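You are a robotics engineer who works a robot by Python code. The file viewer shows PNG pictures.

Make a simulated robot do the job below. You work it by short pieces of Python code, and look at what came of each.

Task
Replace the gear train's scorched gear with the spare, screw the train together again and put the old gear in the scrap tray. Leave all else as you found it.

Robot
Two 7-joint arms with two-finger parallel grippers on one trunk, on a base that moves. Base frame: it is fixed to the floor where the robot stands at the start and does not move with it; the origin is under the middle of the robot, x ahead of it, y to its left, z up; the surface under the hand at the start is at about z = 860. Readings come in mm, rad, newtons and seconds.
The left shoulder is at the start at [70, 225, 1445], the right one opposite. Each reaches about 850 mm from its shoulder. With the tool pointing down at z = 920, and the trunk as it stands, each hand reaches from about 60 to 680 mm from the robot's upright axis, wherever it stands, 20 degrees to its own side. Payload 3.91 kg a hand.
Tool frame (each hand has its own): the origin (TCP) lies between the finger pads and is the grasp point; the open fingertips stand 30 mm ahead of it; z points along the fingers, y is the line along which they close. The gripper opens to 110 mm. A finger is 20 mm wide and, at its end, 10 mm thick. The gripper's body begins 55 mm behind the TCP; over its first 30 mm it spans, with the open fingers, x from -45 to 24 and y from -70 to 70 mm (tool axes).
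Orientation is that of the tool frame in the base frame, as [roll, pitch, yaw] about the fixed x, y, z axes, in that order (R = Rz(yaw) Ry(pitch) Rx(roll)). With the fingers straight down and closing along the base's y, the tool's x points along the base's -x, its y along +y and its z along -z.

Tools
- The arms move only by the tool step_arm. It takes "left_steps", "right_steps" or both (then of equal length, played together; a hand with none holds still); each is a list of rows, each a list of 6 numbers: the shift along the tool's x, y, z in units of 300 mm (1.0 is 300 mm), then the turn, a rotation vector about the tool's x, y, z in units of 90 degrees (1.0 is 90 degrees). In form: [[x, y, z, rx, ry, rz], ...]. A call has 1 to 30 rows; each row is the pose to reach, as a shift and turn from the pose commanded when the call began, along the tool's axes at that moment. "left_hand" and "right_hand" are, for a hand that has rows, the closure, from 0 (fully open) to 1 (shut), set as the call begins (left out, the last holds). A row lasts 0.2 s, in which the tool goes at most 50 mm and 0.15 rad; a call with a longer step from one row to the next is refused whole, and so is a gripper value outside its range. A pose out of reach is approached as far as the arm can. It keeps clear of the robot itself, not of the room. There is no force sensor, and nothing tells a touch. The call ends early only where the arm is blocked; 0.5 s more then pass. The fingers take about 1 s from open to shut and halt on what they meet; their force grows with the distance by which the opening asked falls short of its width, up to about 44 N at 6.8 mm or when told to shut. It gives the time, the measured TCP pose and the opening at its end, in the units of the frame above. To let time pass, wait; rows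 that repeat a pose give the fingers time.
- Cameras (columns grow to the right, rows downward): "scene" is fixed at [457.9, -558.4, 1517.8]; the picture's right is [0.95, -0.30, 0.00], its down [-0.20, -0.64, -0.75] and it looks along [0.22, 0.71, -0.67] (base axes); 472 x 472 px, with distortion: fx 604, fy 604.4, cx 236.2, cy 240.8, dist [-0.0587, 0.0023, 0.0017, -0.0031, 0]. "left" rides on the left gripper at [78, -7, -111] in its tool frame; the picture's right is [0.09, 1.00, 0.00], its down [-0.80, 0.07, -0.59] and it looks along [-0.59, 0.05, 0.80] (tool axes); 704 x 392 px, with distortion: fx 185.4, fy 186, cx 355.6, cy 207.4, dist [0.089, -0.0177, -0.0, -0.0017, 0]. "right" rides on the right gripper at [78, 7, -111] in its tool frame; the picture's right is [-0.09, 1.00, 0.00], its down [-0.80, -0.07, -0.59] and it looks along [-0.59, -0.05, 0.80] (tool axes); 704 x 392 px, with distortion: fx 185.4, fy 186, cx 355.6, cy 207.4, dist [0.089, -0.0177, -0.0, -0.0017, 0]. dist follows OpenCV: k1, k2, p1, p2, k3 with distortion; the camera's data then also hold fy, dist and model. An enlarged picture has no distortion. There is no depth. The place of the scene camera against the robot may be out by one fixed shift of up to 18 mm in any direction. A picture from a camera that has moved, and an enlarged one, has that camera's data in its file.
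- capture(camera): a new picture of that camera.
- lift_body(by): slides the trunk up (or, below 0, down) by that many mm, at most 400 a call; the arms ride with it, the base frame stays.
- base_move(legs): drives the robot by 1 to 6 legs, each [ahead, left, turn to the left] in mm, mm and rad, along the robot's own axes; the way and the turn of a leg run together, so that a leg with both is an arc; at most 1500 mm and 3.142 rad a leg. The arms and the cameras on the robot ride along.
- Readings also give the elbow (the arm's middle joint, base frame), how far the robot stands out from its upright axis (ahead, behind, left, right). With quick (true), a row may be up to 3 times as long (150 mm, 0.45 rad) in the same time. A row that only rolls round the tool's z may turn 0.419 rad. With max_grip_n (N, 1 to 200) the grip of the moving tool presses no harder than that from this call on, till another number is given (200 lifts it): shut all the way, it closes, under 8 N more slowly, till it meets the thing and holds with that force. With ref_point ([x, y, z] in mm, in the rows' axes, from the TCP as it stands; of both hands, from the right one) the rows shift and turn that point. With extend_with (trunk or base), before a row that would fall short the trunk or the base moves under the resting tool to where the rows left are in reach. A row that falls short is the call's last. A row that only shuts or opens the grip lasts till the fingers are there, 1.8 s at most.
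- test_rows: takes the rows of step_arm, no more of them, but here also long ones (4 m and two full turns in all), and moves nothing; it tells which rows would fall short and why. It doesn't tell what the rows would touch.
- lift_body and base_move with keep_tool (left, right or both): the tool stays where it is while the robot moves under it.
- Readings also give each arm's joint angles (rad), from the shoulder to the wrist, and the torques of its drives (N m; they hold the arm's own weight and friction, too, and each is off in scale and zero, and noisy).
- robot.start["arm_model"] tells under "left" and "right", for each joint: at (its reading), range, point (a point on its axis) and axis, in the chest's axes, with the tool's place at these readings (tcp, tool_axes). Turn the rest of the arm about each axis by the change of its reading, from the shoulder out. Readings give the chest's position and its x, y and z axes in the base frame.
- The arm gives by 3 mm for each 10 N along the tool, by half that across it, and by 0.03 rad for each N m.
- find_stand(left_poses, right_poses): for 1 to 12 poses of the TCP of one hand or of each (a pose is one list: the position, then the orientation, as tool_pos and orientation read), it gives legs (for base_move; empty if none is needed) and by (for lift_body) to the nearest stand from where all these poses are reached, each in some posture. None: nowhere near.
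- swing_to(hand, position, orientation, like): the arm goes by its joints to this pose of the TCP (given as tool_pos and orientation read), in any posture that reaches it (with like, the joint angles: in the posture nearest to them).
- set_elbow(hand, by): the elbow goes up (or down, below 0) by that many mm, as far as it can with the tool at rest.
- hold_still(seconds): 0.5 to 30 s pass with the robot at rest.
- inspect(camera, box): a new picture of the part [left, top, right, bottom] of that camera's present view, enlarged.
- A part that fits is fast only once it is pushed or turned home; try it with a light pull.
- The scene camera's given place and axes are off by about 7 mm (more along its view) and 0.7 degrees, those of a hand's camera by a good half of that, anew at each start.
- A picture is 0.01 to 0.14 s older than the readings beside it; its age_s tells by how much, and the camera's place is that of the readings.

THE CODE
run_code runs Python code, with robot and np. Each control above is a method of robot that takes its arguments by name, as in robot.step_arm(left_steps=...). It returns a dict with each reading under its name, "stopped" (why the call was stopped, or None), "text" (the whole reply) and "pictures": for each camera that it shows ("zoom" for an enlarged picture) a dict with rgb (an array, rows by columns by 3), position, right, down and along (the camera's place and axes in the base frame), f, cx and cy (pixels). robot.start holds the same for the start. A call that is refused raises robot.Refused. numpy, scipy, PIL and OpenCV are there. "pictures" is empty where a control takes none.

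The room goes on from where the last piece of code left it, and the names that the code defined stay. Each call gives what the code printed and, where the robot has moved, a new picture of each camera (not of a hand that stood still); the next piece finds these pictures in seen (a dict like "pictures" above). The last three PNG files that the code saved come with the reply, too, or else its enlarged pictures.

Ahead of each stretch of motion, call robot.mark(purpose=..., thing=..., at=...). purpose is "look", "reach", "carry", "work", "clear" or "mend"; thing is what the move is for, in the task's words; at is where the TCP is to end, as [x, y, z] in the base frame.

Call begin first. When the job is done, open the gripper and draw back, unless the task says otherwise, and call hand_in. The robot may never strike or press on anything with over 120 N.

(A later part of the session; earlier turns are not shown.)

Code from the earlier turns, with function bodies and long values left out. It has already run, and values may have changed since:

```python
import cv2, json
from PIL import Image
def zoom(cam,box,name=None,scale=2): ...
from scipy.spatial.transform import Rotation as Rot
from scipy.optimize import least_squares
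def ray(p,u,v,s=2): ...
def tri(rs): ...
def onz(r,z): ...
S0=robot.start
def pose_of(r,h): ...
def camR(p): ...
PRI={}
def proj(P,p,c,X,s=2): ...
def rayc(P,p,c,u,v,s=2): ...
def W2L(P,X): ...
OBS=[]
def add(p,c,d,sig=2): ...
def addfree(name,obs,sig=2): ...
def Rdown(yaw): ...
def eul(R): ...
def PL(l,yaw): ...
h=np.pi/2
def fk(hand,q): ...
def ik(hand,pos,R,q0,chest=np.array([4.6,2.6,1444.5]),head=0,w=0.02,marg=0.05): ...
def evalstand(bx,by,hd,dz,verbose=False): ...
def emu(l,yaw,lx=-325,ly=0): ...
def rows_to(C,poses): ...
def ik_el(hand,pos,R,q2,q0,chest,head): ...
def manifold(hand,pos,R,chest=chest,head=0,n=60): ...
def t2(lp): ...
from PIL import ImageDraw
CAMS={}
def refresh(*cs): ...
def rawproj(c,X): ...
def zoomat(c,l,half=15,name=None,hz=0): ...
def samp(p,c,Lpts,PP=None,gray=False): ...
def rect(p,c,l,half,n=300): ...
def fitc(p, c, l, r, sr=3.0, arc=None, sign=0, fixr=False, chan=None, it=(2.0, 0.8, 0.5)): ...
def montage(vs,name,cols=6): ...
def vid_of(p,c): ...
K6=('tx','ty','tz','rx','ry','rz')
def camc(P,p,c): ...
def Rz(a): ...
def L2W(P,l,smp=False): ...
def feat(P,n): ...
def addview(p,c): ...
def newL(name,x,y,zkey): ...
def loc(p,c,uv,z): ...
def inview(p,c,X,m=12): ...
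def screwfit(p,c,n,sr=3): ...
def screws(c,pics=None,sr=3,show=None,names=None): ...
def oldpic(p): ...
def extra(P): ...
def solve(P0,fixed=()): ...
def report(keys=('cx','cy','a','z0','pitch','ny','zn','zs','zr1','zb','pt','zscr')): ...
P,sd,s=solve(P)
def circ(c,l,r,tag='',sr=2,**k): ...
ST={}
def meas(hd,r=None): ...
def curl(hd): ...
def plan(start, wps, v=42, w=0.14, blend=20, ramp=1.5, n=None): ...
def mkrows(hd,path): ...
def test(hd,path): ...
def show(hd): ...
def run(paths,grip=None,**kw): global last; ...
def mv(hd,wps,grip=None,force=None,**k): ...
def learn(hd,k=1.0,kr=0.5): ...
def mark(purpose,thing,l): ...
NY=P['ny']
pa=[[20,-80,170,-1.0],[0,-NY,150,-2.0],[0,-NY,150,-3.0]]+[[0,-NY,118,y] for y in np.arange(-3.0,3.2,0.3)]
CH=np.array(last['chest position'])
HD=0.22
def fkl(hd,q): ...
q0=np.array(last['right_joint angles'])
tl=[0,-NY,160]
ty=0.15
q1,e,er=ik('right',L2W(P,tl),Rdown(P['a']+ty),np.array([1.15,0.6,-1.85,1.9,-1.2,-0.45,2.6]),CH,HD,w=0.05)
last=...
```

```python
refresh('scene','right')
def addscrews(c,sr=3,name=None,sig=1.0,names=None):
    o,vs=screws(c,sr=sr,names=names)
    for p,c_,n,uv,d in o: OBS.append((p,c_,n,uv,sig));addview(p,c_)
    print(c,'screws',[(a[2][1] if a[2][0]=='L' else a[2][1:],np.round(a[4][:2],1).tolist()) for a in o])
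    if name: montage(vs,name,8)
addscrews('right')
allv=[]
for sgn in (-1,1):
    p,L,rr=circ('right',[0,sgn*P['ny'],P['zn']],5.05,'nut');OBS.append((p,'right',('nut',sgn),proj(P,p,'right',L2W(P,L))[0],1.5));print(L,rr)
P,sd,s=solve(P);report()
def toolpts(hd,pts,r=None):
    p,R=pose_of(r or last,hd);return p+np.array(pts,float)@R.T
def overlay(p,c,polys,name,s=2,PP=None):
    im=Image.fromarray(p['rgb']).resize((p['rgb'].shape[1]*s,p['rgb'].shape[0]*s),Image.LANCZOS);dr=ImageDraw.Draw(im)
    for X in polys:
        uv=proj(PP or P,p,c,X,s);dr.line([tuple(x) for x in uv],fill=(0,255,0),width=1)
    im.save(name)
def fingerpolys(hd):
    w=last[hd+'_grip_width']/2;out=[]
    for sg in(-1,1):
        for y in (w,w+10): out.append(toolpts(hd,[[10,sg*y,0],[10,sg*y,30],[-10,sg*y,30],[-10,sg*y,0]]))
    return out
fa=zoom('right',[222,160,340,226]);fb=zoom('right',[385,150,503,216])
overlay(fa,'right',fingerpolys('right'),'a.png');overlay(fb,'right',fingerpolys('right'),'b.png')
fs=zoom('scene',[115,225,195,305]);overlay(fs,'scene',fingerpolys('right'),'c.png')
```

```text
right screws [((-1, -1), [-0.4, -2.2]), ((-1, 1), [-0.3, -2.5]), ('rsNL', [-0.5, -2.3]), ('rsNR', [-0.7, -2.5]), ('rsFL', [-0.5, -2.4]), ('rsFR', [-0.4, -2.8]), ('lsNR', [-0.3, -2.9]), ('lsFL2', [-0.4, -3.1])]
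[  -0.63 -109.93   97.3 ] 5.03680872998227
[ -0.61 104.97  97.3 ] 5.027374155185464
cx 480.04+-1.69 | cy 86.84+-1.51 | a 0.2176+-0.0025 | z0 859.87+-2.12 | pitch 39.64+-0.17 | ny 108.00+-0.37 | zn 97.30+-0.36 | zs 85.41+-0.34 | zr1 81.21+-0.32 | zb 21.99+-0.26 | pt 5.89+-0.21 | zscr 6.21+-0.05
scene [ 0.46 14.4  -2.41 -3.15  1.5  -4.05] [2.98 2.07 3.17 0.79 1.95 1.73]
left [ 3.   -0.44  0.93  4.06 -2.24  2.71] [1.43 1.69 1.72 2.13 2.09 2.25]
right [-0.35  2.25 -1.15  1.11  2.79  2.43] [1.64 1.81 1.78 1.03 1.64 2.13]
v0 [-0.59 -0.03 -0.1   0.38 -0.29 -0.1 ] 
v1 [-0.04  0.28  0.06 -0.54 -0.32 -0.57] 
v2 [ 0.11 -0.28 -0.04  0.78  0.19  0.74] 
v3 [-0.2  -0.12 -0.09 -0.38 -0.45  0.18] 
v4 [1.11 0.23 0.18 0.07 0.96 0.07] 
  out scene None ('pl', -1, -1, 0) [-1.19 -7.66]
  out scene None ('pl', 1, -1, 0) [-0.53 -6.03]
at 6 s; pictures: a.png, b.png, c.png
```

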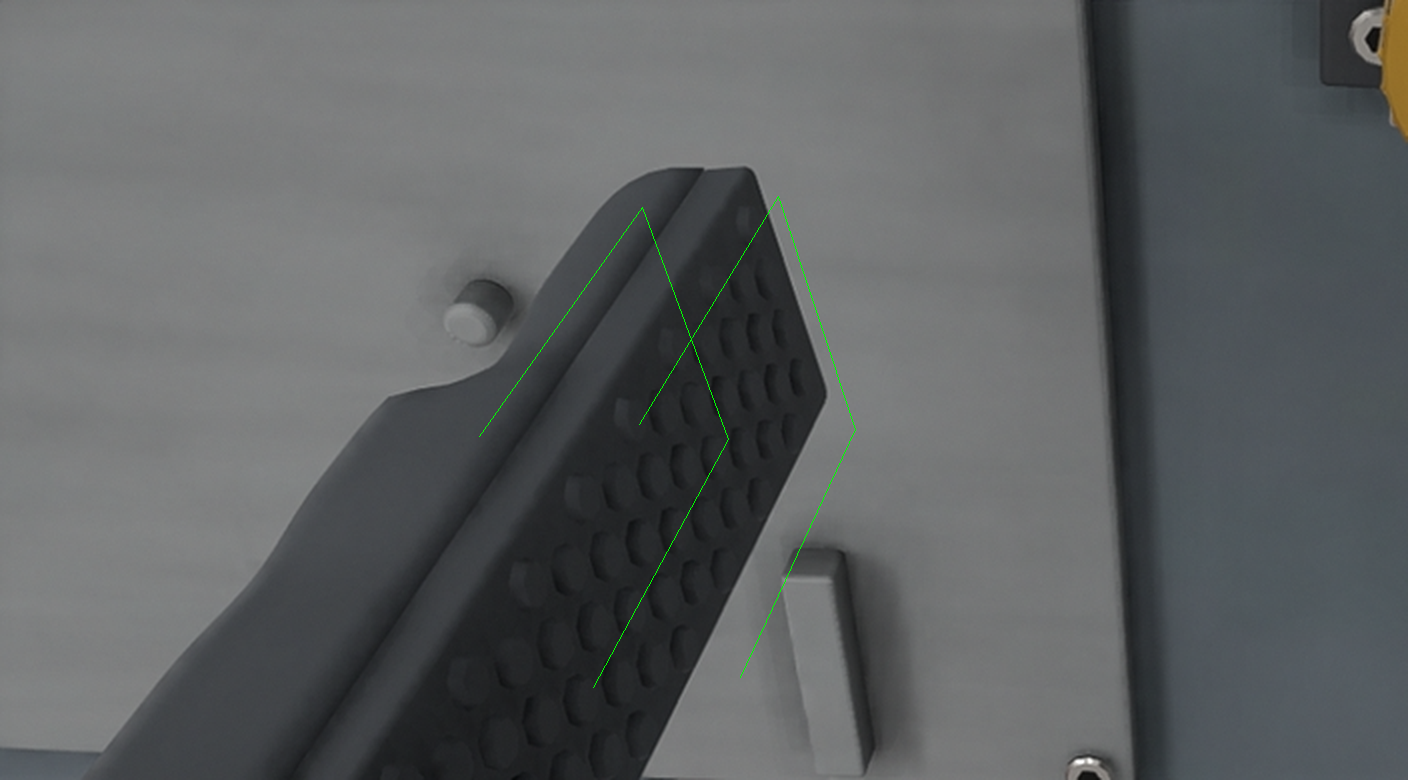

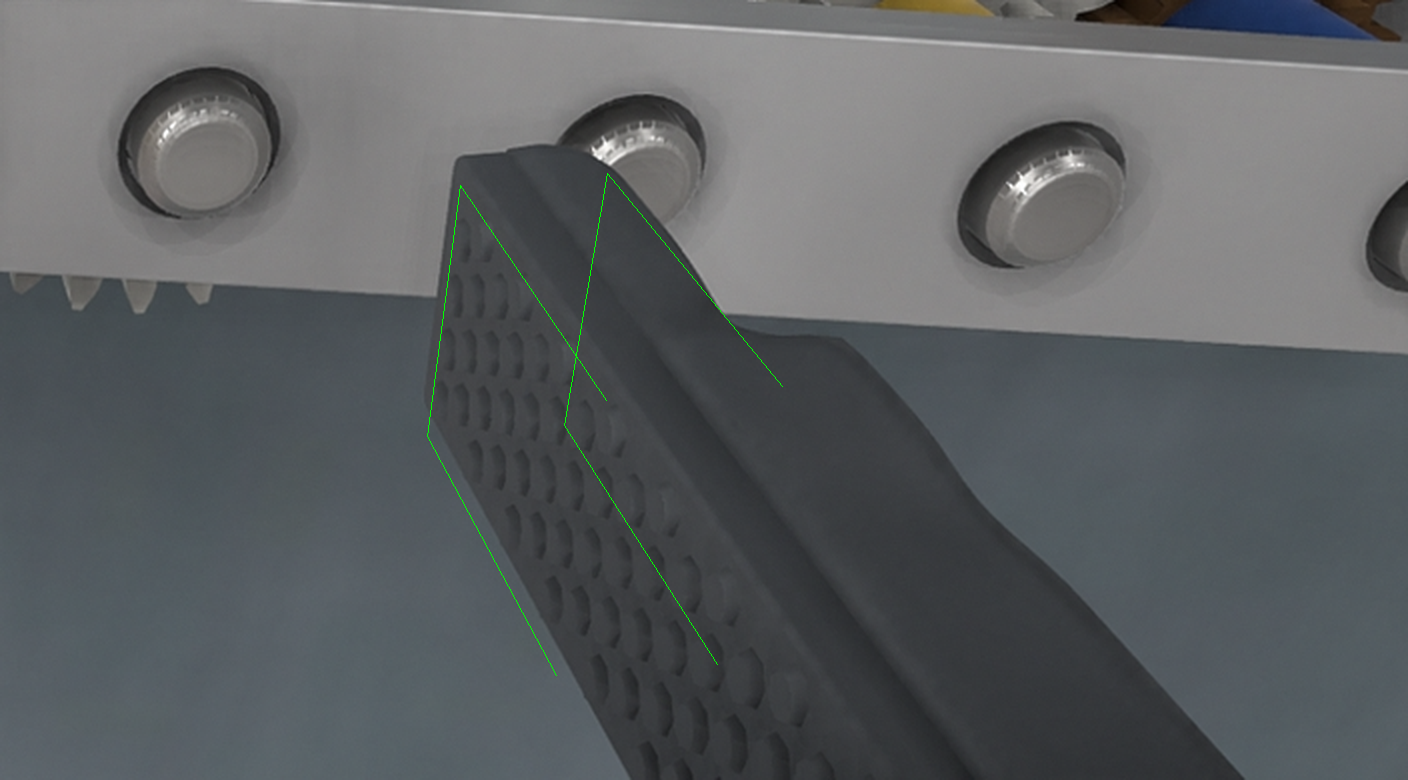

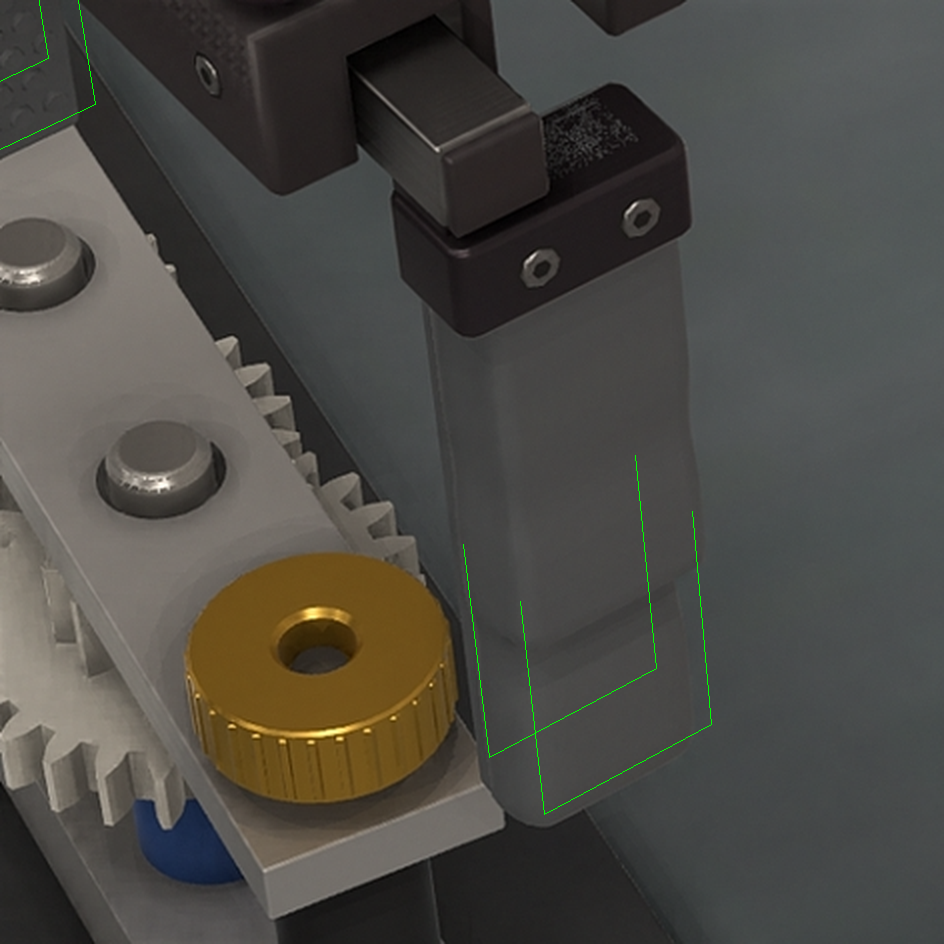

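```python
for k in list(PRI):
    if k[0]=='v': PRI[k]=(0,1.3 if k[-2]=='t' else 0.003)
def addview(p,c):
    v=vid_of(p,c)
    if v and v+'tx' not in P:
        for k in K6: P[v+k]=0.0;PRI[v+k]=(0,1.3 if k[0]=='t' else 0.003)
# nominal camera in tool frame
NOM={}
for hd in ('left','right'):
    ts=[];Rs=[]
    for r_ in (S0,last):
        pc=r_['pictures'].get(hd)
        if pc is None: continue
        p,R=pose_of(r_,hd);ts.append(R.T@(pc['position']-p));Rs.append(R.T@camR(pc))
    print(hd,ts);NOM[hd]=(np.mean(ts,0),Rot.from_matrix(Rs).mean().as_matrix());print(NOM[hd][1].T.round(4).tolist())
def mount(P,hd):
    t,R=NOM[hd];x=np.array([P[hd+k] for k in K6]);return t+R@x[:3],R@cv2.Rodrigues(x[3:])[0]
def projT(P,p,hd,X,s=2):
    o,R=mount(P,hd);x=(np.atleast_2d(X)-o)@R
    return (x[:,:2]/x[:,2:3]*p['f']+[p['cx'],p['cy']]+0.5)*s-0.5
fl_a=zoom('left',[215,155,333,221],'b.png');fl_b=zoom('left',[378,165,496,231],'c.png')
def up(p,box,k=4):
    im=Image.fromarray(p['rgb']).resize((1408,780),Image.LANCZOS).crop(box);im=im.resize((im.width*2,im.height*2),Image.LANCZOS)
    return Image.fromarray(np.clip(np.array(im).astype(float)*2,0,255).astype(np.uint8))
M=Image.new('RGB',(1400,900));M.paste(up(fa,(550,120,900,570)),(0,0));M.paste(up(fb,(380,120,730,570)),(700,0));M.save('a.png')
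```

```text
left [array([  78.35,   -6.64, -110.67])]
[[0.0865, 0.9962, -0.0019], [-0.8004, 0.0684, -0.5956], [-0.5933, 0.0531, 0.8033]]
right [array([  77.42,    6.56, -110.06])]
[[-0.0879, 0.9961, -0.0019], [-0.8006, -0.0718, -0.5949], [-0.5927, -0.0507, 0.8038]]
at 6 s; pictures: b.png, c.png, a.png
```

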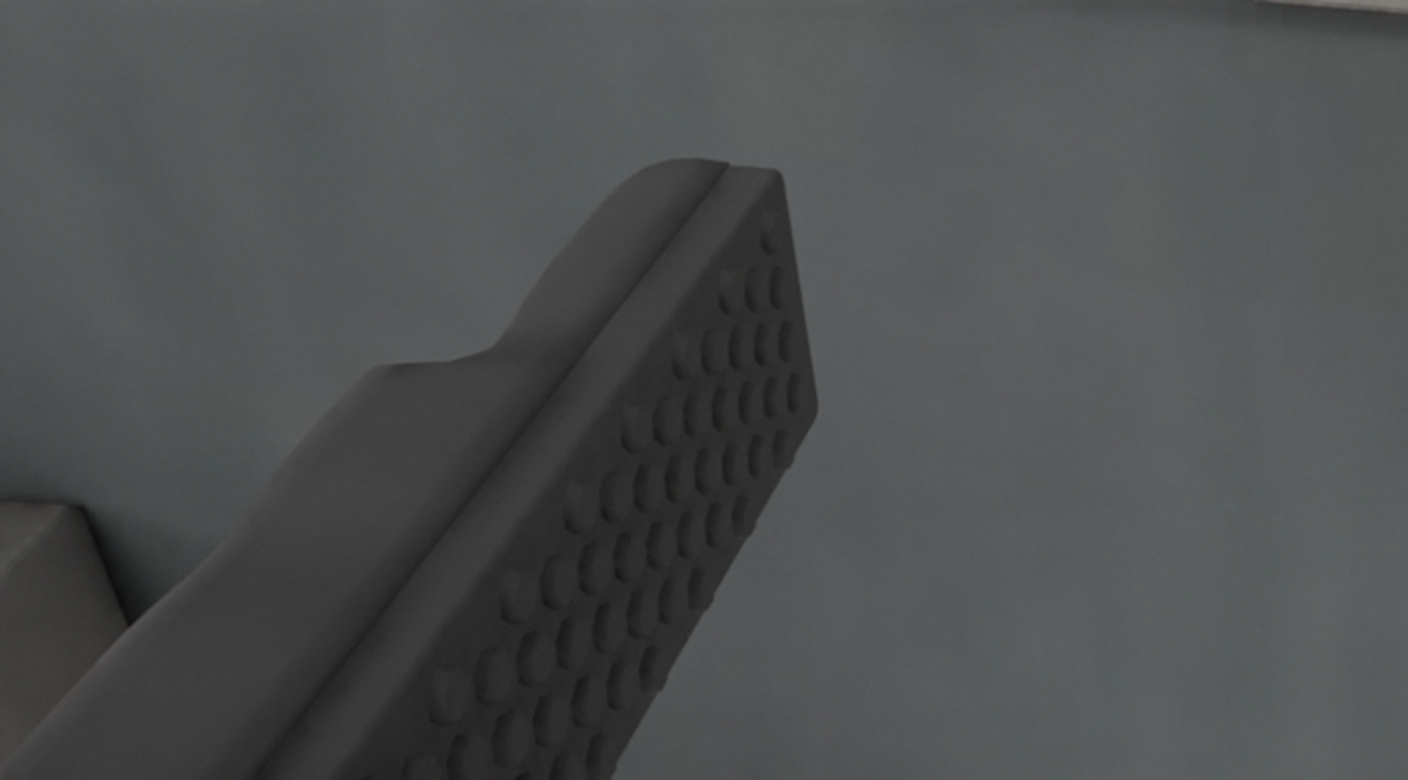

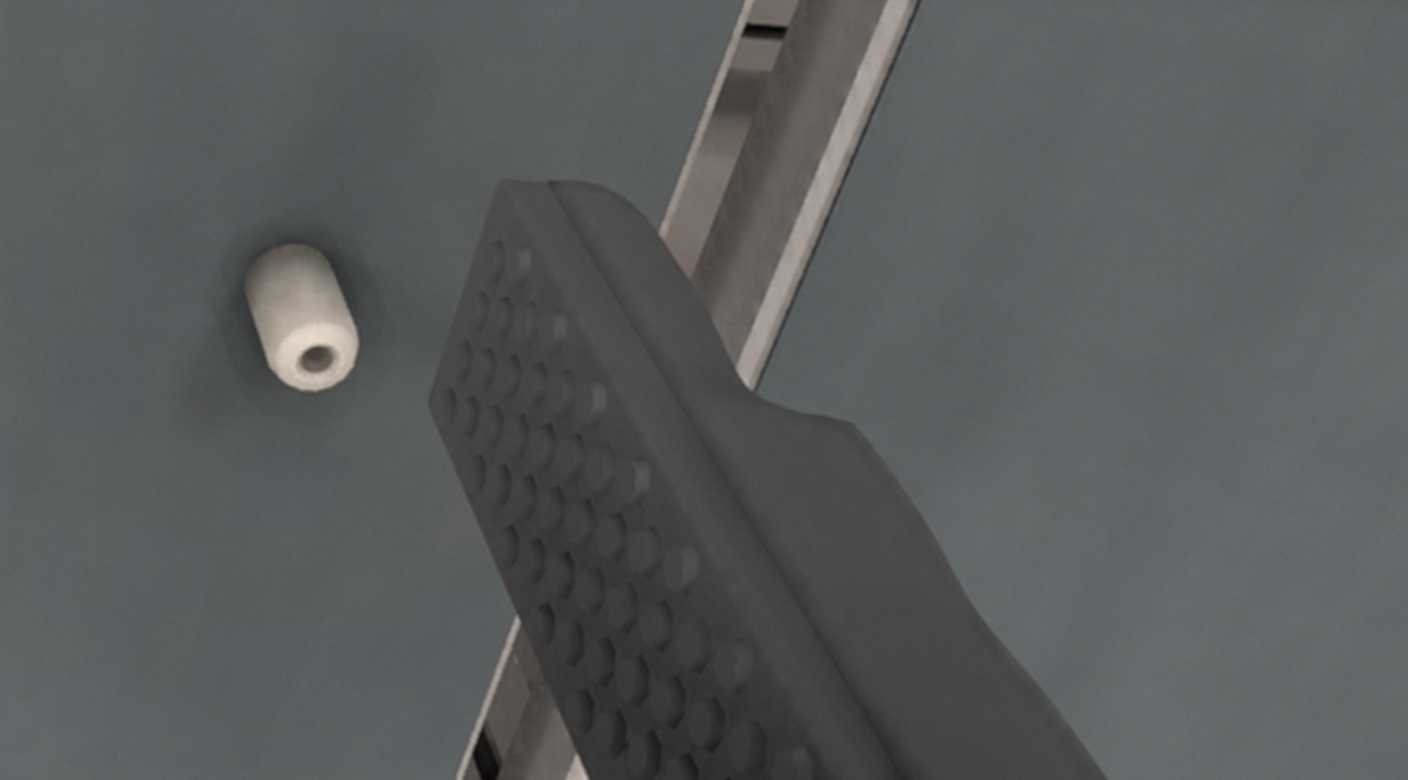

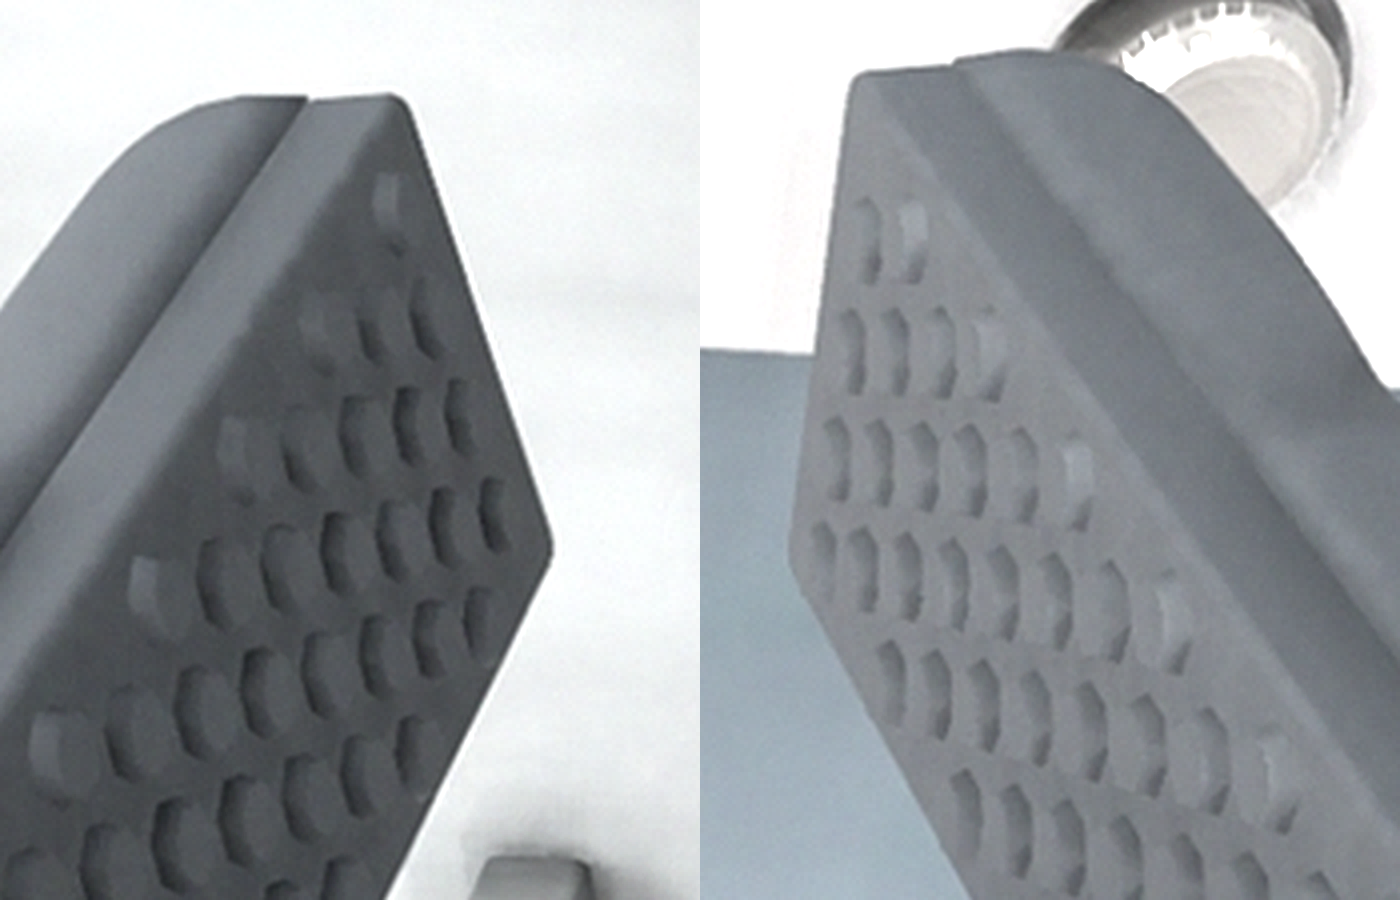

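```python
for hd,sg in (('left',1),('right',-1)):
    M=np.array([[sg*0.0872,0.9962,0],[-0.8011,sg*0.0701,-0.5944],[-0.5921,sg*0.0518,0.8042]]).T
    NOM[hd]=(np.array([77.9,-sg*6.8,-110.5]),Rot.from_matrix(M).as_matrix())
FOBS=[]
def addf(hd,p,w,sg,near,far):
    if near: FOBS.append((hd,p,w,sg,1,np.array(near,float)))
    if far: FOBS.append((hd,p,w,sg,-1,np.array(far,float)))
addf('right',fa,110,-1,(752.5,166),(828,397.5));addf('right',fb,110,1,(456,156),(423.5,406))
addf('left',fl_a,110,-1,(781,169),(820,412));addf('left',fl_b,110,1,(501,179),(427,402))
P['fhw']=10.;P['fdy']=0.3;PRI['fhw']=(10,0.6);PRI['fdy']=(0.3,0.4)
def fres(P): return np.array([projT(P,p,hd,[sx*P['fhw'],sg*(w/2+P['fdy']),30])[0]-uv for hd,p,w,sg,sx,uv in FOBS])
def extra(P): return np.r_[[(P['k1z']-P[k+'z'])/0.1 for k in ('k2','k3','k4')],(P['lsFRz']-P['lsFLz'])/0.1,(P['zscr']-6.2)/0.05,fres(P).ravel()/2]
P,sd,s=solve(P);report();print(fres(P),P['fhw'],P['fdy'])
def tcp_from(p,hd,PP=None):
    PP=PP or P
    o,R=camc(PP,p,hd);t,Rm=mount(PP,hd);Rt=R@Rm.T;pt=o-Rt@t
    return W2L(P,pt),Rz(-P['a'])@Rt
def sayt(l,Rl,hd):
    tip=l+Rl[:,2]*30;w=Rot.from_matrix(Rl@Rdown(ST[hd]['yaw']).T).as_rotvec()
    print('seen TCP',l,'tip',tip,'rot mrad',w*1e3);return tip,w
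sayt(*tcp_from(fa,'right'),'right');print('reading',meas('right'))
overlay(fs,'scene',[L2W(P,tcp_from(fa,'right')[0]+np.array(q)@tcp_from(fa,'right')[1].T) for q in ([[10,-55,0],[10,-55,30],[-10,-55,30],[-10,-55,0]],[[10,-65,0],[10,-65,30],[-10,-65,30],[-10,-65,0]],[[10,55,0],[10,55,30],[-10,55,30],[-10,55,0]])],'c.png')
```

```text
cx 480.85+-0.84 | cy 88.25+-0.69 | a 0.2213+-0.0016 | z0 860.33+-1.41 | pitch 39.61+-0.16 | ny 107.87+-0.33 | zn 97.21+-0.34 | zs 85.31+-0.32 | zr1 81.12+-0.30 | zb 21.97+-0.26 | pt 5.89+-0.21 | zscr 6.21+-0.05
scene [ 2.99 12.74  0.07 -3.02 -1.32 -6.52] [1.64 1.23 2.46 0.81 1.29 1.14]
left [ 4.01 -1.23  0.61  2.43  0.23  0.08] [0.45 0.47 0.97 2.78 2.46 1.24]
right [ 0.79  3.47 -0.5   0.51  4.5  -0.61] [0.34 0.34 0.97 1.83 1.87 1.14]
v0 [-0.54 -0.21 -0.13  1.14  0.32  0.02] 
v1 [-0.26  0.89  0.25  0.62 -0.81 -1.12] 
v2 [ 0.13 -0.21 -0.22  0.45 -0.11  0.59] 
v3 [-0.24 -0.67 -0.26 -1.26 -0.45  0.34] 
v4 [0.9  0.46 0.42 0.77 1.49 0.13] 
  out scene None ('pl', -1, -1, 0) [-1.19 -7.57]
[[-0.61  0.64]
 [ 0.29 -0.45]
 [-0.01  1.31]
 [ 0.38 -1.44]
 [ 0.95 -0.75]
 [-0.55  0.57]
 [-0.99 -1.74]
 [ 0.75  1.99]] 9.660927600100791 0.29726369837702055
seen TCP [  -2.4  -108.32  160.15] tip [  -2.35 -108.31  130.15] rot mrad [ 0.4  -1.75 -0.09]
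reading (array([  -1.38, -108.4 ,  159.67]), array([ 0., -0., -0.]))
at 6 s; pictures: c.png
```

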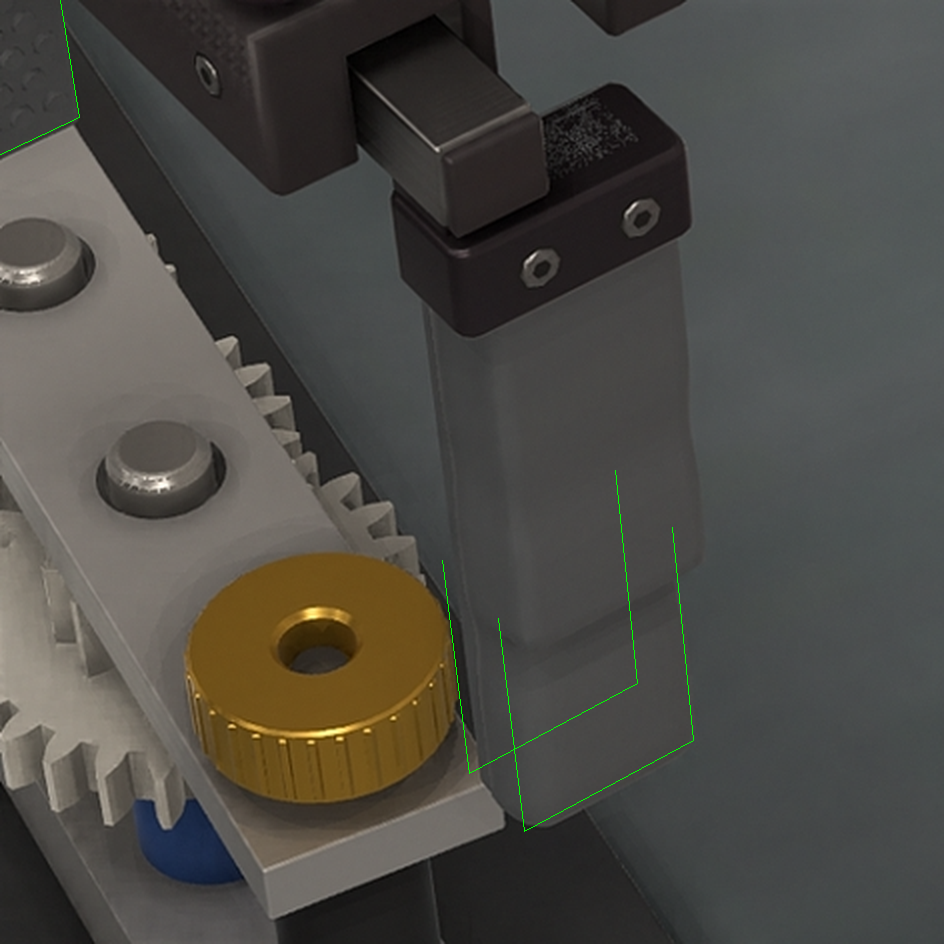

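```python
FIX=('cx','cy','a','z0')
for hd in ST: ST[hd]['b']=np.zeros(3)
def show(hd):
    l,w=meas(hd);l=l+ST[hd]['b'];print(hd,'t',last['t'],'at',l,'yaw %.3f'%ST[hd]['yaw'],'dev',l-curl(hd)[:3],'rot',(w*1e3).round(1),'grip',last[hd+'_grip_width'],'q',np.array(last[hd+'_joint angles']),last['stopped'] or '')
def see(hd,apply=True,keep=False,more=(),sr=3.5):
    refresh(hd);pc=CAMS[hd];camc(P,pc,hd);v=pc['_v']
    addview(pc,hd)
    o,vs=screws(hd,sr=sr);obs=[(p,n,uv) for p,c,n,uv,d in o]+list(more)
    vv=set(p['_v'] for p,_,_ in obs)|{v}
    def PPof(x):
        PP=dict(P)
        for w in vv: PP.update({w+k:a for k,a in zip(K6,x)})
        return PP
    def res(x):
        PP=PPof(x)
        return np.r_[np.concatenate([proj(PP,p,hd,feat(P,n))[0]-uv for p,n,uv in obs]),x[:3]/1.5,x[3:]/0.004]
    s_=least_squares(res,np.zeros(6),x_scale=[1,1,1,.003,.003,.003],loss='soft_l1',f_scale=1.5)
    P.update(PPof(s_.x))
    print(hd,'landmarks',len(obs),'res px',np.abs(s_.fun[:-6]).reshape(-1,2).max(1).round(1))
    l,Rl=tcp_from(pc,hd);tip,w=sayt(l,Rl,hd)
    if keep:
        for p,n,uv in obs: OBS.append((p,hd,n,uv,1.0))
    S=ST[hd];S['seen']=(l,Rl)
    if apply:
        S['b']=l-meas(hd)[0];S['e']=L2W(P,l)-S['p'];S['er']=Rot.from_matrix(Rz(P['a'])@Rl@S['R'].T).as_rotvec()
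        print('bias',S['b'],'e',S['e']@Rz(P['a']),'er',S['er']*1e3)
    return l,Rl
_solve=solve
def solve2():
    global P,sd
    used=set(o[0]['_v'] for o in OBS)
    fixed=FIX+tuple(k for k in P if k[0]=='v' and k[:-2] not in used)
    P,sd,s=_solve(P,fixed)
def report(keys=('pitch','ny','zn','zs','zr1','zb','pt','fhw','fdy')):
    print(' | '.join(f'{k} {P[k]:.2f}+-{sd.get(k,0):.2f}' for k in keys))
    for c in ['scene','left','right']: print(c,np.array([P[c+k] for k in K6])*[1,1,1,1e3,1e3,1e3], np.array([sd[c+k] for k in K6])*[1,1,1,1e3,1e3,1e3])
    for p,c,n,uv,sig in OBS:
        e=proj(P,p,c,feat(P,n))[0]-uv
        if np.abs(e).max()>2.6*sig: print('  out',c,p['_v'],n,e)
for hd in ST: ST[hd]['yaw']=float(np.arctan2(-ST[hd]['R'][0,1],ST[hd]['R'][1,1])-P['a'])
NY=P['ny'];see('right')
print(test('right',[[0,-NY,115.5,y] for y in np.arange(0.15,6.2,0.3)]))
mark('reach','right thumb nut',[0,-NY,115.5])
mv('right',[[0,-NY,115.5,0.1]],grip=42,v=12)
```

```text
right landmarks 8 res px [0.1 0.3 0.3 0.5 0.2 0.7 0.1 0.1]
seen TCP [  -2.46 -108.31  160.16] tip [  -2.4  -108.3   130.16] rot mrad [ 0.37 -1.99  2.99]
bias [-1.08  0.09  0.49] e [-0.27  0.05  0.2 ] er [ 0.8  -1.86  2.99]
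every row is in reach
right t 7.2 at [  -1.63 -107.37  115.56] yaw 0.100 dev [-1.63  0.51  0.06] rot [-0.6  3.  -2.7] grip 42.0 q [ 1.14  0.61 -1.82  1.91 -1.2  -0.5   2.72]
at 7 s; pictures: scene, right, 254_zoom.png, 255_zoom.png, 256_zoom.png
```

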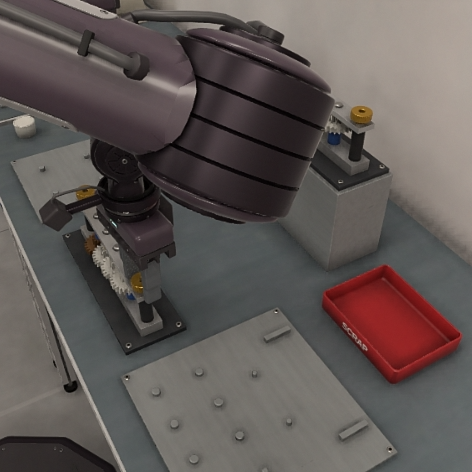

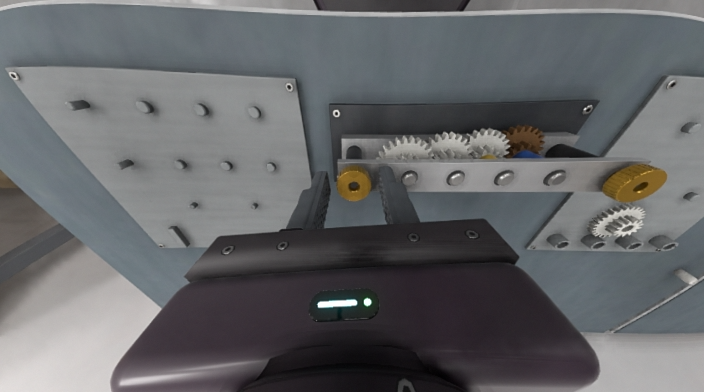

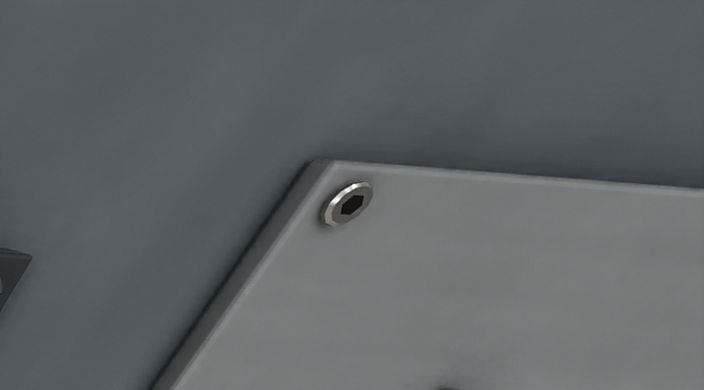

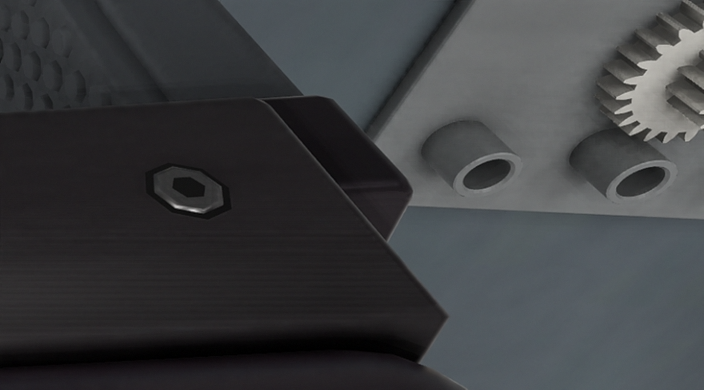

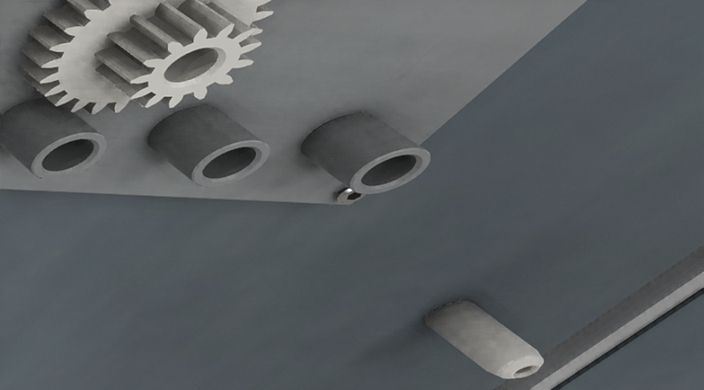

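```python
see('right',apply=False,keep=True)
fc=zoom('right',[296,155,414,221],'a.png')
allv=[]
p,L,rr=circ('right',[0,-NY,P['zn']],5.05,'nut');print(L,rr)
def padpolys(w): return [[[10*0+P['fhw'],sg*(w/2+P['fdy']),0],[P['fhw'],sg*(w/2+P['fdy']),30],[-P['fhw'],sg*(w/2+P['fdy']),30],[-P['fhw'],sg*(w/2+P['fdy']),0]] for sg in (-1,1)]
for q in padpolys(42): print(projT(P,fc,'right',q)[1:3])
```

```text
right landmarks 7 res px [0.2 0.3 0.3 0.2 0.5 0.1 0.6]
seen TCP [  -0.55 -107.8   115.34] tip [  -0.62 -107.82   85.34] rot mrad [-0.89  2.44 -4.77]
[  -0.   -107.87   97.21] 5.04816385039518
[[375.49 188.21]
 [419.99 423.14]]
[[983.3  139.82]
 [986.13 380.99]]
at 7 s; pictures: a.png
```

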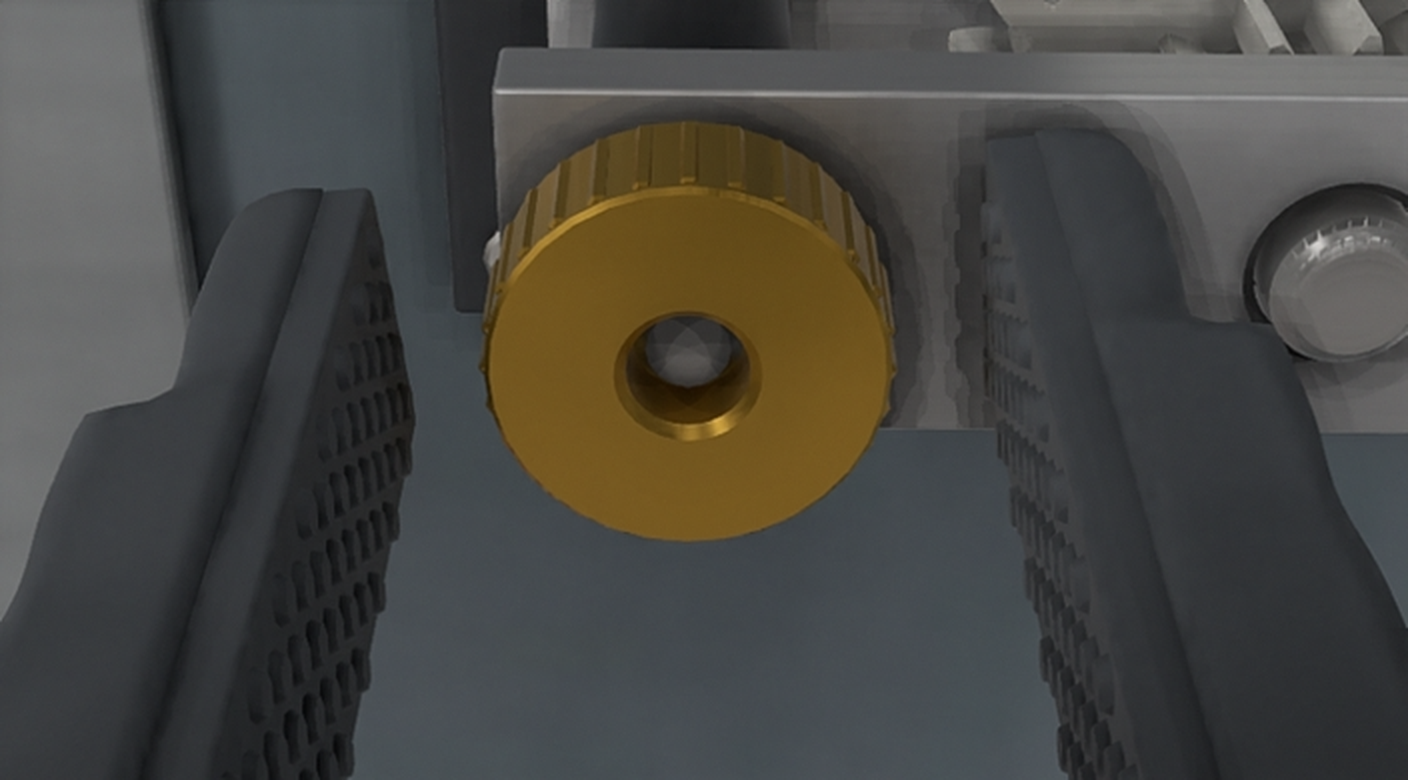

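```python
addf('right',fc,42,-1,(372,189),(415,422));addf('right',fc,42,1,(986,138),None)
solve2();report();print(fres(P).round(1).tolist())
see('right',apply=False)
def done_imgs(name='z.png'): Image.new('RGB',(8,8)).save(name)
p=zoomat('right',[0,-NY,P['zn']],20)
allv=[];print(circ('right',[0,-NY,P['zn']],14.5,'nut',arc=(-1.2,1.2))[1:])
print(circ('right',[0,-NY,93.5],3,'stud',arc=(-1.4,1.4))[1:])
montage(allv,'a.png')
```

```text
pitch 39.67+-0.13 | ny 108.05+-0.22 | zn 97.37+-0.24 | zs 85.46+-0.25 | zr1 81.27+-0.23 | zb 22.01+-0.25 | pt 5.90+-0.21 | fhw 9.70+-0.06 | fdy 0.58+-0.13
scene [ 3.26 12.58 -1.54 -3.08 -1.28 -6.51] [0.62 0.74 1.75 0.8  0.61 0.47]
left [ 4.04 -1.16 -0.2   2.26  0.22  0.1 ] [0.43 0.45 0.42 2.75 2.36 1.2 ]
right [ 0.83  3.52 -1.24 -0.03  4.48 -0.6 ] [0.25 0.27 0.45 1.59 1.42 0.99]
[[-1.5, 0.4], [-0.6, -0.9], [0.1, 1.0], [0.4, -1.9], [0.8, -0.6], [-0.7, 0.4], [-0.9, -1.7], [0.9, 1.8], [0.4, -0.8], [2.1, 0.9], [-0.4, 1.3]]
right landmarks 8 res px [0.4 0.4 0.3 0.2 0.3 0.1 0.2 0.2]
seen TCP [  -0.34 -108.02  115.06] tip [  -0.43 -108.05   85.06] rot mrad [-0.86  3.04 -4.74]
(array([   0.03, -108.11,   97.37]), np.float64(13.469722134570711))
(array([   0.11, -108.05,   93.5 ]), np.float64(2.8936492453185636))
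at 7 s; pictures: a.png
```

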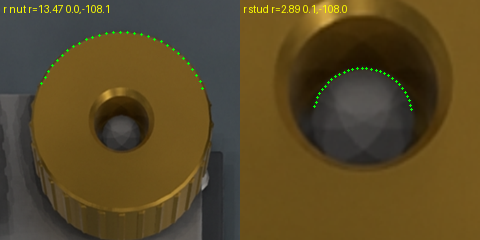

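```python
NY=P['ny']
l,Rl=see('right');ST['right']['er']*=0.5
def grip(hd,w,force=None,at=None):
    return run({hd:[curl(hd) if at is None else np.array(at,float)]},{hd:w},**({'max_grip_n':force} if force else {}))
mark('work','right thumb nut',[0,-NY,117])
grip('right',0,at=[0,-NY,115.2,0.1])
print(last['right_joint torques'])
try:
    mv('right',[[0,-NY,116.7,5.7]],w=0.38,ramp=2)
except robot.Refused as ex:
    print('refused',ex)
    mv('right',[[0,-NY,115.2,5.7]],w=0.38,ramp=2)
print(last['right_joint torques'])
see('right',apply=False)
def nutz(y,z0,c='right'):
    # height of the nut's top from the parallax of its bore rim, assuming it is on the stud's axis
    allv.clear();p,L,rr=circ(c,[0,y,z0],5.05,'nut',sr=3)
    o,_=camc(P,p,c);o=W2L(P,o);d=L-o;t=np.dot([0-o[0],y-o[1]],d[:2])/np.dot(d[:2],d[:2]);X=o+t*d
    print('nut top',X,'r',round(rr,2));montage(allv,'a.png');return X
nutz(-NY,99)
```

```text
right landmarks 7 res px [0.4 0.3 0.4 0.3 0.3 0.2 0.2]
seen TCP [  -0.34 -108.02  115.06] tip [  -0.43 -108.05   85.06] rot mrad [-0.84  3.02 -4.75]
bias [ 0.21 -0.57 -0.01] e [-0.61 -0.11 -0.24] er [-0.69  0.9  -1.76]
right t 8.1 at [   0.17 -108.03  114.76] yaw 0.100 dev [ 0.17  0.02 -0.44] rot [-2.8  3.3  4.3] grip 26.8 q [ 1.14  0.62 -1.82  1.91 -1.19 -0.5   2.71] 
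[16.35, -0.22, 3.88, 4.4, 0.06, 0.03, 0.01]
right t 11.9 at [   0.97 -108.11  115.06] yaw 5.700 dev [ 0.97 -0.06 -1.64] rot [ 0.4 -3.4  3.3] grip 26.8 q [ 1.53  0.41 -2.3   1.96 -0.87 -0.3  -2.69] 
[18.58, -1.92, 3.79, 2.82, 0.47, 0.04, -0.06]
right landmarks 3 res px [0.4 0.4 0. ]
seen TCP [   0.15 -108.1   116.07] tip [   0.23 -108.11   86.07] rot mrad [-0.22 -2.62  2.12]
nut top [   0.01 -108.04   98.63] r 5.03
at 12 s; pictures: scene, right, a.png
```

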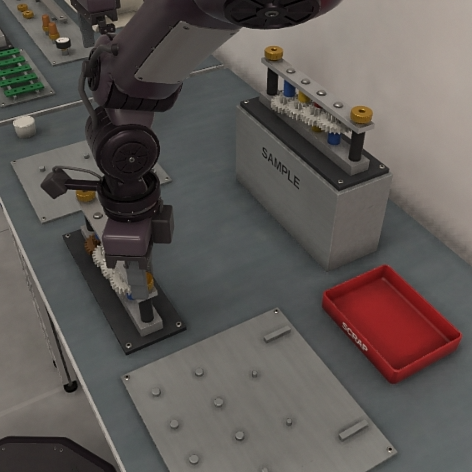

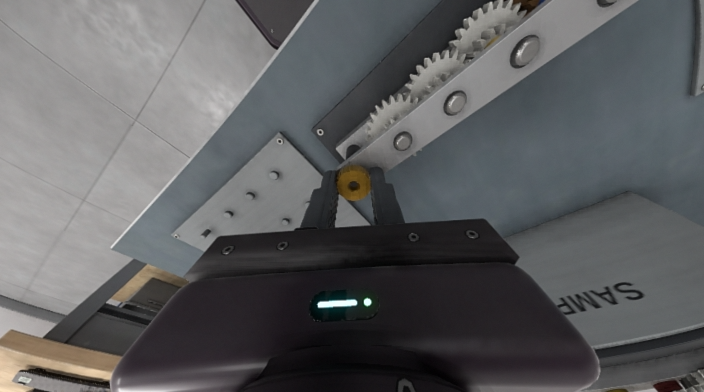

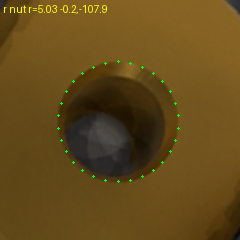

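```python
def stroke_off(y,ztop,y0=-0.05,y1=5.95,rise=3.0,first=False):
    zt=ztop+17.8
    if not first:
        grip('right',36)
        mv('right',[[0,y,zt,y0]],w=0.41,ramp=1.5)
    grip('right',0)
    mv('right',[[0,y,zt+rise,y1]],w=0.41,ramp=1.5)
    see('right',apply=False)
    return nutz(y,ztop+2)[2]
print(test('right',[[0,-NY,116.5,y] for y in np.linspace(5.7,-0.05,15)]+[[0,-NY,118,y] for y in np.linspace(0.3,5.95,15)]))
zt=stroke_off(-NY,98.63)
```

```text
every row is in reach
right t 12.8 at [  -0.16 -107.24  116.06] yaw 5.700 dev [-0.16  0.81 -0.64] rot [-1.6 -2.6  3.3] grip 35.8 q [ 1.53  0.42 -2.3   1.96 -0.87 -0.3  -2.69] 
right t 16.3 at [   1.44 -109.24  115.96] yaw -0.050 dev [ 1.44 -1.19 -0.47] rot [-3.5 -0.6  0.3] grip 35.8 q [ 0.95  0.64 -1.59  1.89 -1.32 -0.59  2.8 ] 
right t 17.0 at [   0.44 -108.2   115.46] yaw -0.050 dev [ 0.44 -0.15 -0.97] rot [-0.6 -0.1  0.3] grip 26.6 q [ 0.95  0.64 -1.59  1.89 -1.32 -0.59  2.79] 
right t 20.8 at [   0.22 -107.84  116.66] yaw 5.950 dev [ 0.22  0.21 -2.77] rot [ 0.6 -0.1  4.3] grip 26.6 q [ 1.55  0.41 -2.32  1.96 -0.85 -0.29 -2.93] 
right landmarks 4 res px [0.2 0.1 0.1 0.1]
seen TCP [  -0.07 -107.96  117.1 ] tip [  -0.06 -107.97   87.1 ] rot mrad [-0.31 -0.17  1.25]
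nut top [  -0.   -108.06   99.59] r 5.0
at 21 s; pictures: scene, right, a.png
```

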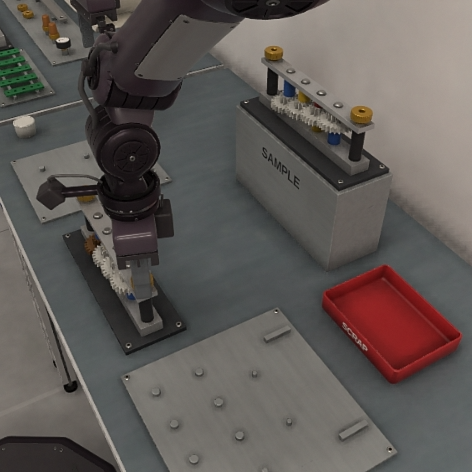

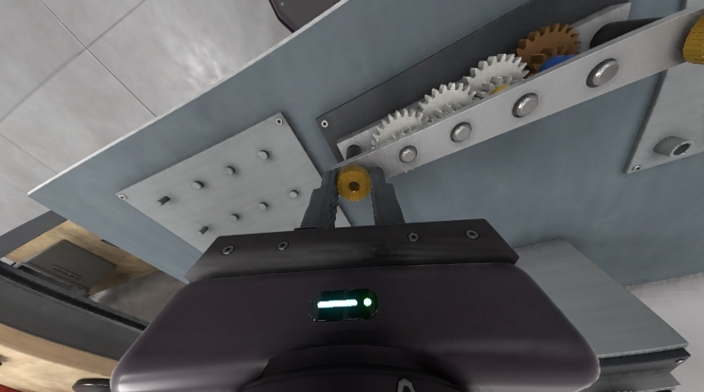

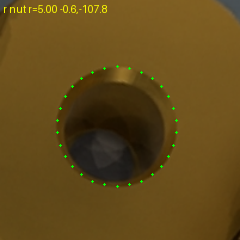

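```python
tot=11.6
for i in range(3):
    z=stroke_off(-NY,zt);tot+=6.0
    print('== turns %.2f rise %.2f total %.2f'%(tot/2/np.pi,z-zt,z-P['zn']));d=z-zt;zt=z
    if d>1.75: break
```

```text
right t 21.8 at [  -0.09 -109.21  118.86] yaw 5.950 dev [-0.09 -1.15 -0.57] rot [ 0.6 -0.1  4.3] grip 35.5 q [ 1.55  0.41 -2.32  1.97 -0.86 -0.28 -2.93] 
right t 25.6 at [   0.16 -109.47  116.66] yaw -0.050 dev [ 0.16 -1.41 -0.73] rot [ 3.   3.6 -2.7] grip 35.5 q [ 0.94  0.65 -1.58  1.89 -1.32 -0.59  2.79] 
right t 26.6 at [  -0.19 -109.18  117.16] yaw -0.050 dev [-0.19 -1.13 -0.23] rot [1.1 3.2 0.3] grip 25.6 q [ 0.94  0.65 -1.58  1.89 -1.33 -0.59  2.79] 
right t 30.4 at [   1.27 -109.51  117.96] yaw 5.950 dev [ 1.27 -1.46 -2.43] rot [-0.5  1.1  0.3] grip 25.6 q [ 1.55  0.41 -2.32  1.96 -0.86 -0.29 -2.92] 
right landmarks 4 res px [0.3 0.3 0.1 0.1]
seen TCP [   0.37 -108.05  118.73] tip [   0.4  -108.08   88.73] rot mrad [-1.02 -0.82 -0.77]
nut top [   0.02 -108.02  100.89] r 5.02
== turns 2.80 rise 1.30 total 3.52
right t 31.9 at [  -0.35 -108.53  120.86] yaw 5.950 dev [-0.35 -0.48  0.47] rot [-2.5  1.3  0.3] grip 35.8 q [ 1.55  0.41 -2.32  1.97 -0.86 -0.28 -2.92] 
right t 35.8 at [   2.76 -108.82  117.46] yaw -0.050 dev [ 2.76 -0.77 -1.23] rot [-4.2  3.3 -2.7] grip 35.8 q [ 0.95  0.64 -1.59  1.89 -1.33 -0.59  2.8 ] 
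right t 36.5 at [   1.21 -108.88  118.16] yaw -0.050 dev [ 1.21 -0.83 -0.53] rot [ 1.6  0.3 -0.7] grip 26.7 q [ 0.95  0.65 -1.59  1.9  -1.33 -0.59  2.79] 
right t 40.3 at [   1.2  -108.47  120.06] yaw 5.950 dev [ 1.2  -0.42 -1.63] rot [-1.6  0.2  2.3] grip 26.7 q [ 1.55  0.41 -2.31  1.96 -0.86 -0.29 -2.93] 
right landmarks 4 res px [0.3 0.2 0.2 0.1]
seen TCP [   0.44 -108.13  119.78] tip [   0.47 -108.14   89.78] rot mrad [-0.14 -1.25  1.2 ]
nut top [   0.   -108.05  102.08] r 5.01
== turns 3.76 rise 1.19 total 4.71
right t 41.8 at [   0.58 -108.95  122.56] yaw 5.950 dev [ 0.58 -0.89  0.87] rot [-1.6  0.2  2.3] grip 35.9 q [ 1.55  0.41 -2.31  1.97 -0.87 -0.29 -2.93] 
right t 45.7 at [   1.99 -108.14  120.16] yaw -0.050 dev [ 1.99 -0.08  0.28] rot [-3.2  3.5 -0.7] grip 35.9 q [ 1.02  0.64 -1.66  1.9  -1.3  -0.56  2.83] 
right t 46.4 at [   1.6  -108.05  120.36] yaw -0.050 dev [1.6  0.   0.48] rot [ 1.1  3.2 -0.7] grip 26.2 q [ 1.01  0.64 -1.66  1.91 -1.3  -0.56  2.83] 
right t 50.2 at [  -1.24 -107.92  122.76] yaw 5.950 dev [-1.24  0.13 -0.12] rot [-3.7 -0.6  2.3] grip 26.0 q [ 1.56  0.4  -2.32  1.97 -0.86 -0.29 -2.91] 
right landmarks 4 res px [0.6 0.5 0.2 0.1]
seen TCP [  -0.39 -107.51  122.5 ] tip [  -0.37 -107.64   92.5 ] rot mrad [-4.35 -0.57 -0.81]
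nut top [   0.09 -107.86  104.2 ] r 5.08
== turns 4.71 rise 2.12 total 6.83
at 50 s; pictures: scene, right, a.png
```

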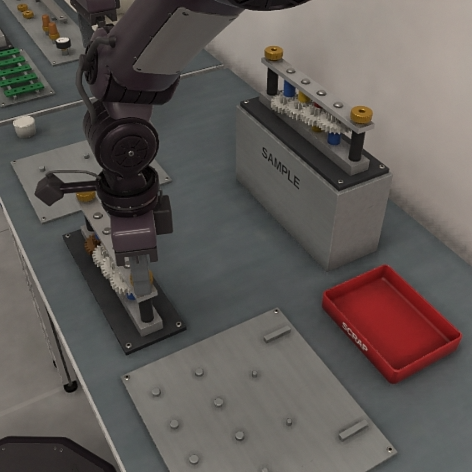

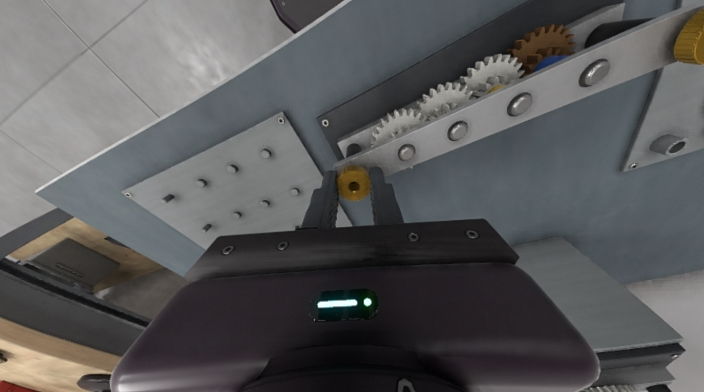

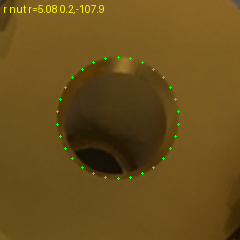

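```python
def heldc(hd,r,zt,sr=3,**k):
    # circle of a held part, measured at tool depth zt, in tool coordinates
    l,Rl=ST[hd]['seen'];c=l+Rl[:,2]*zt
    p,L,rr=circ(hd,c,r,'held',sr=sr,**k);t=Rl.T@(L-l);print('held circle in tool',t,'r %.2f'%rr);return t,rr
allv=[];heldc('right',5.05,18.0);heldc('right',13.47,18.0,arc=(-1.4,0.8))
PEGG=np.array([84.2,-249.4]);PEGH=np.array([84.3,-329.1])
wps=[[0,-NY,138,5.95,5],[0,-NY-15,150,5.8],[*PEGH,100,4.5],[*PEGH,58,4.5,25]]
path=plan(curl('right'),wps,blend=[5,20,30]);print(len(path),test('right',path))
mark('carry','right thumb nut',[*PEGH,38])
run({'right':path})
see('right');heldc('right',5.05,18.0)
montage(allv,'a.png')
```

```text
held circle in tool [-0.4  -0.04 18.  ] r 5.07
held circle in tool [-0.32 -0.28 18.  ] r 13.65
16 every row is in reach
right t 53.7 at [  86.55 -330.01   58.46] yaw 4.500 dev [ 2.25 -0.91  0.46] rot [-1.9 -4.6  6.3] grip 26.0 q [ 1.32  0.94 -2.16  1.56 -0.77 -0.14 -2.33] 
right landmarks 1 res px [0.]
seen TCP [  84.94 -328.29   58.27] tip [  85.04 -328.36   28.27] rot mrad [-2.4  -3.15  4.07]
bias [-1.39  1.16 -0.2 ] e [0.03 0.71 0.03] er [-1.99 -3.15  3.19]
held circle in tool [-0.32 -0.08 18.  ] r 5.07
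at 54 s; pictures: scene, right, a.png
```

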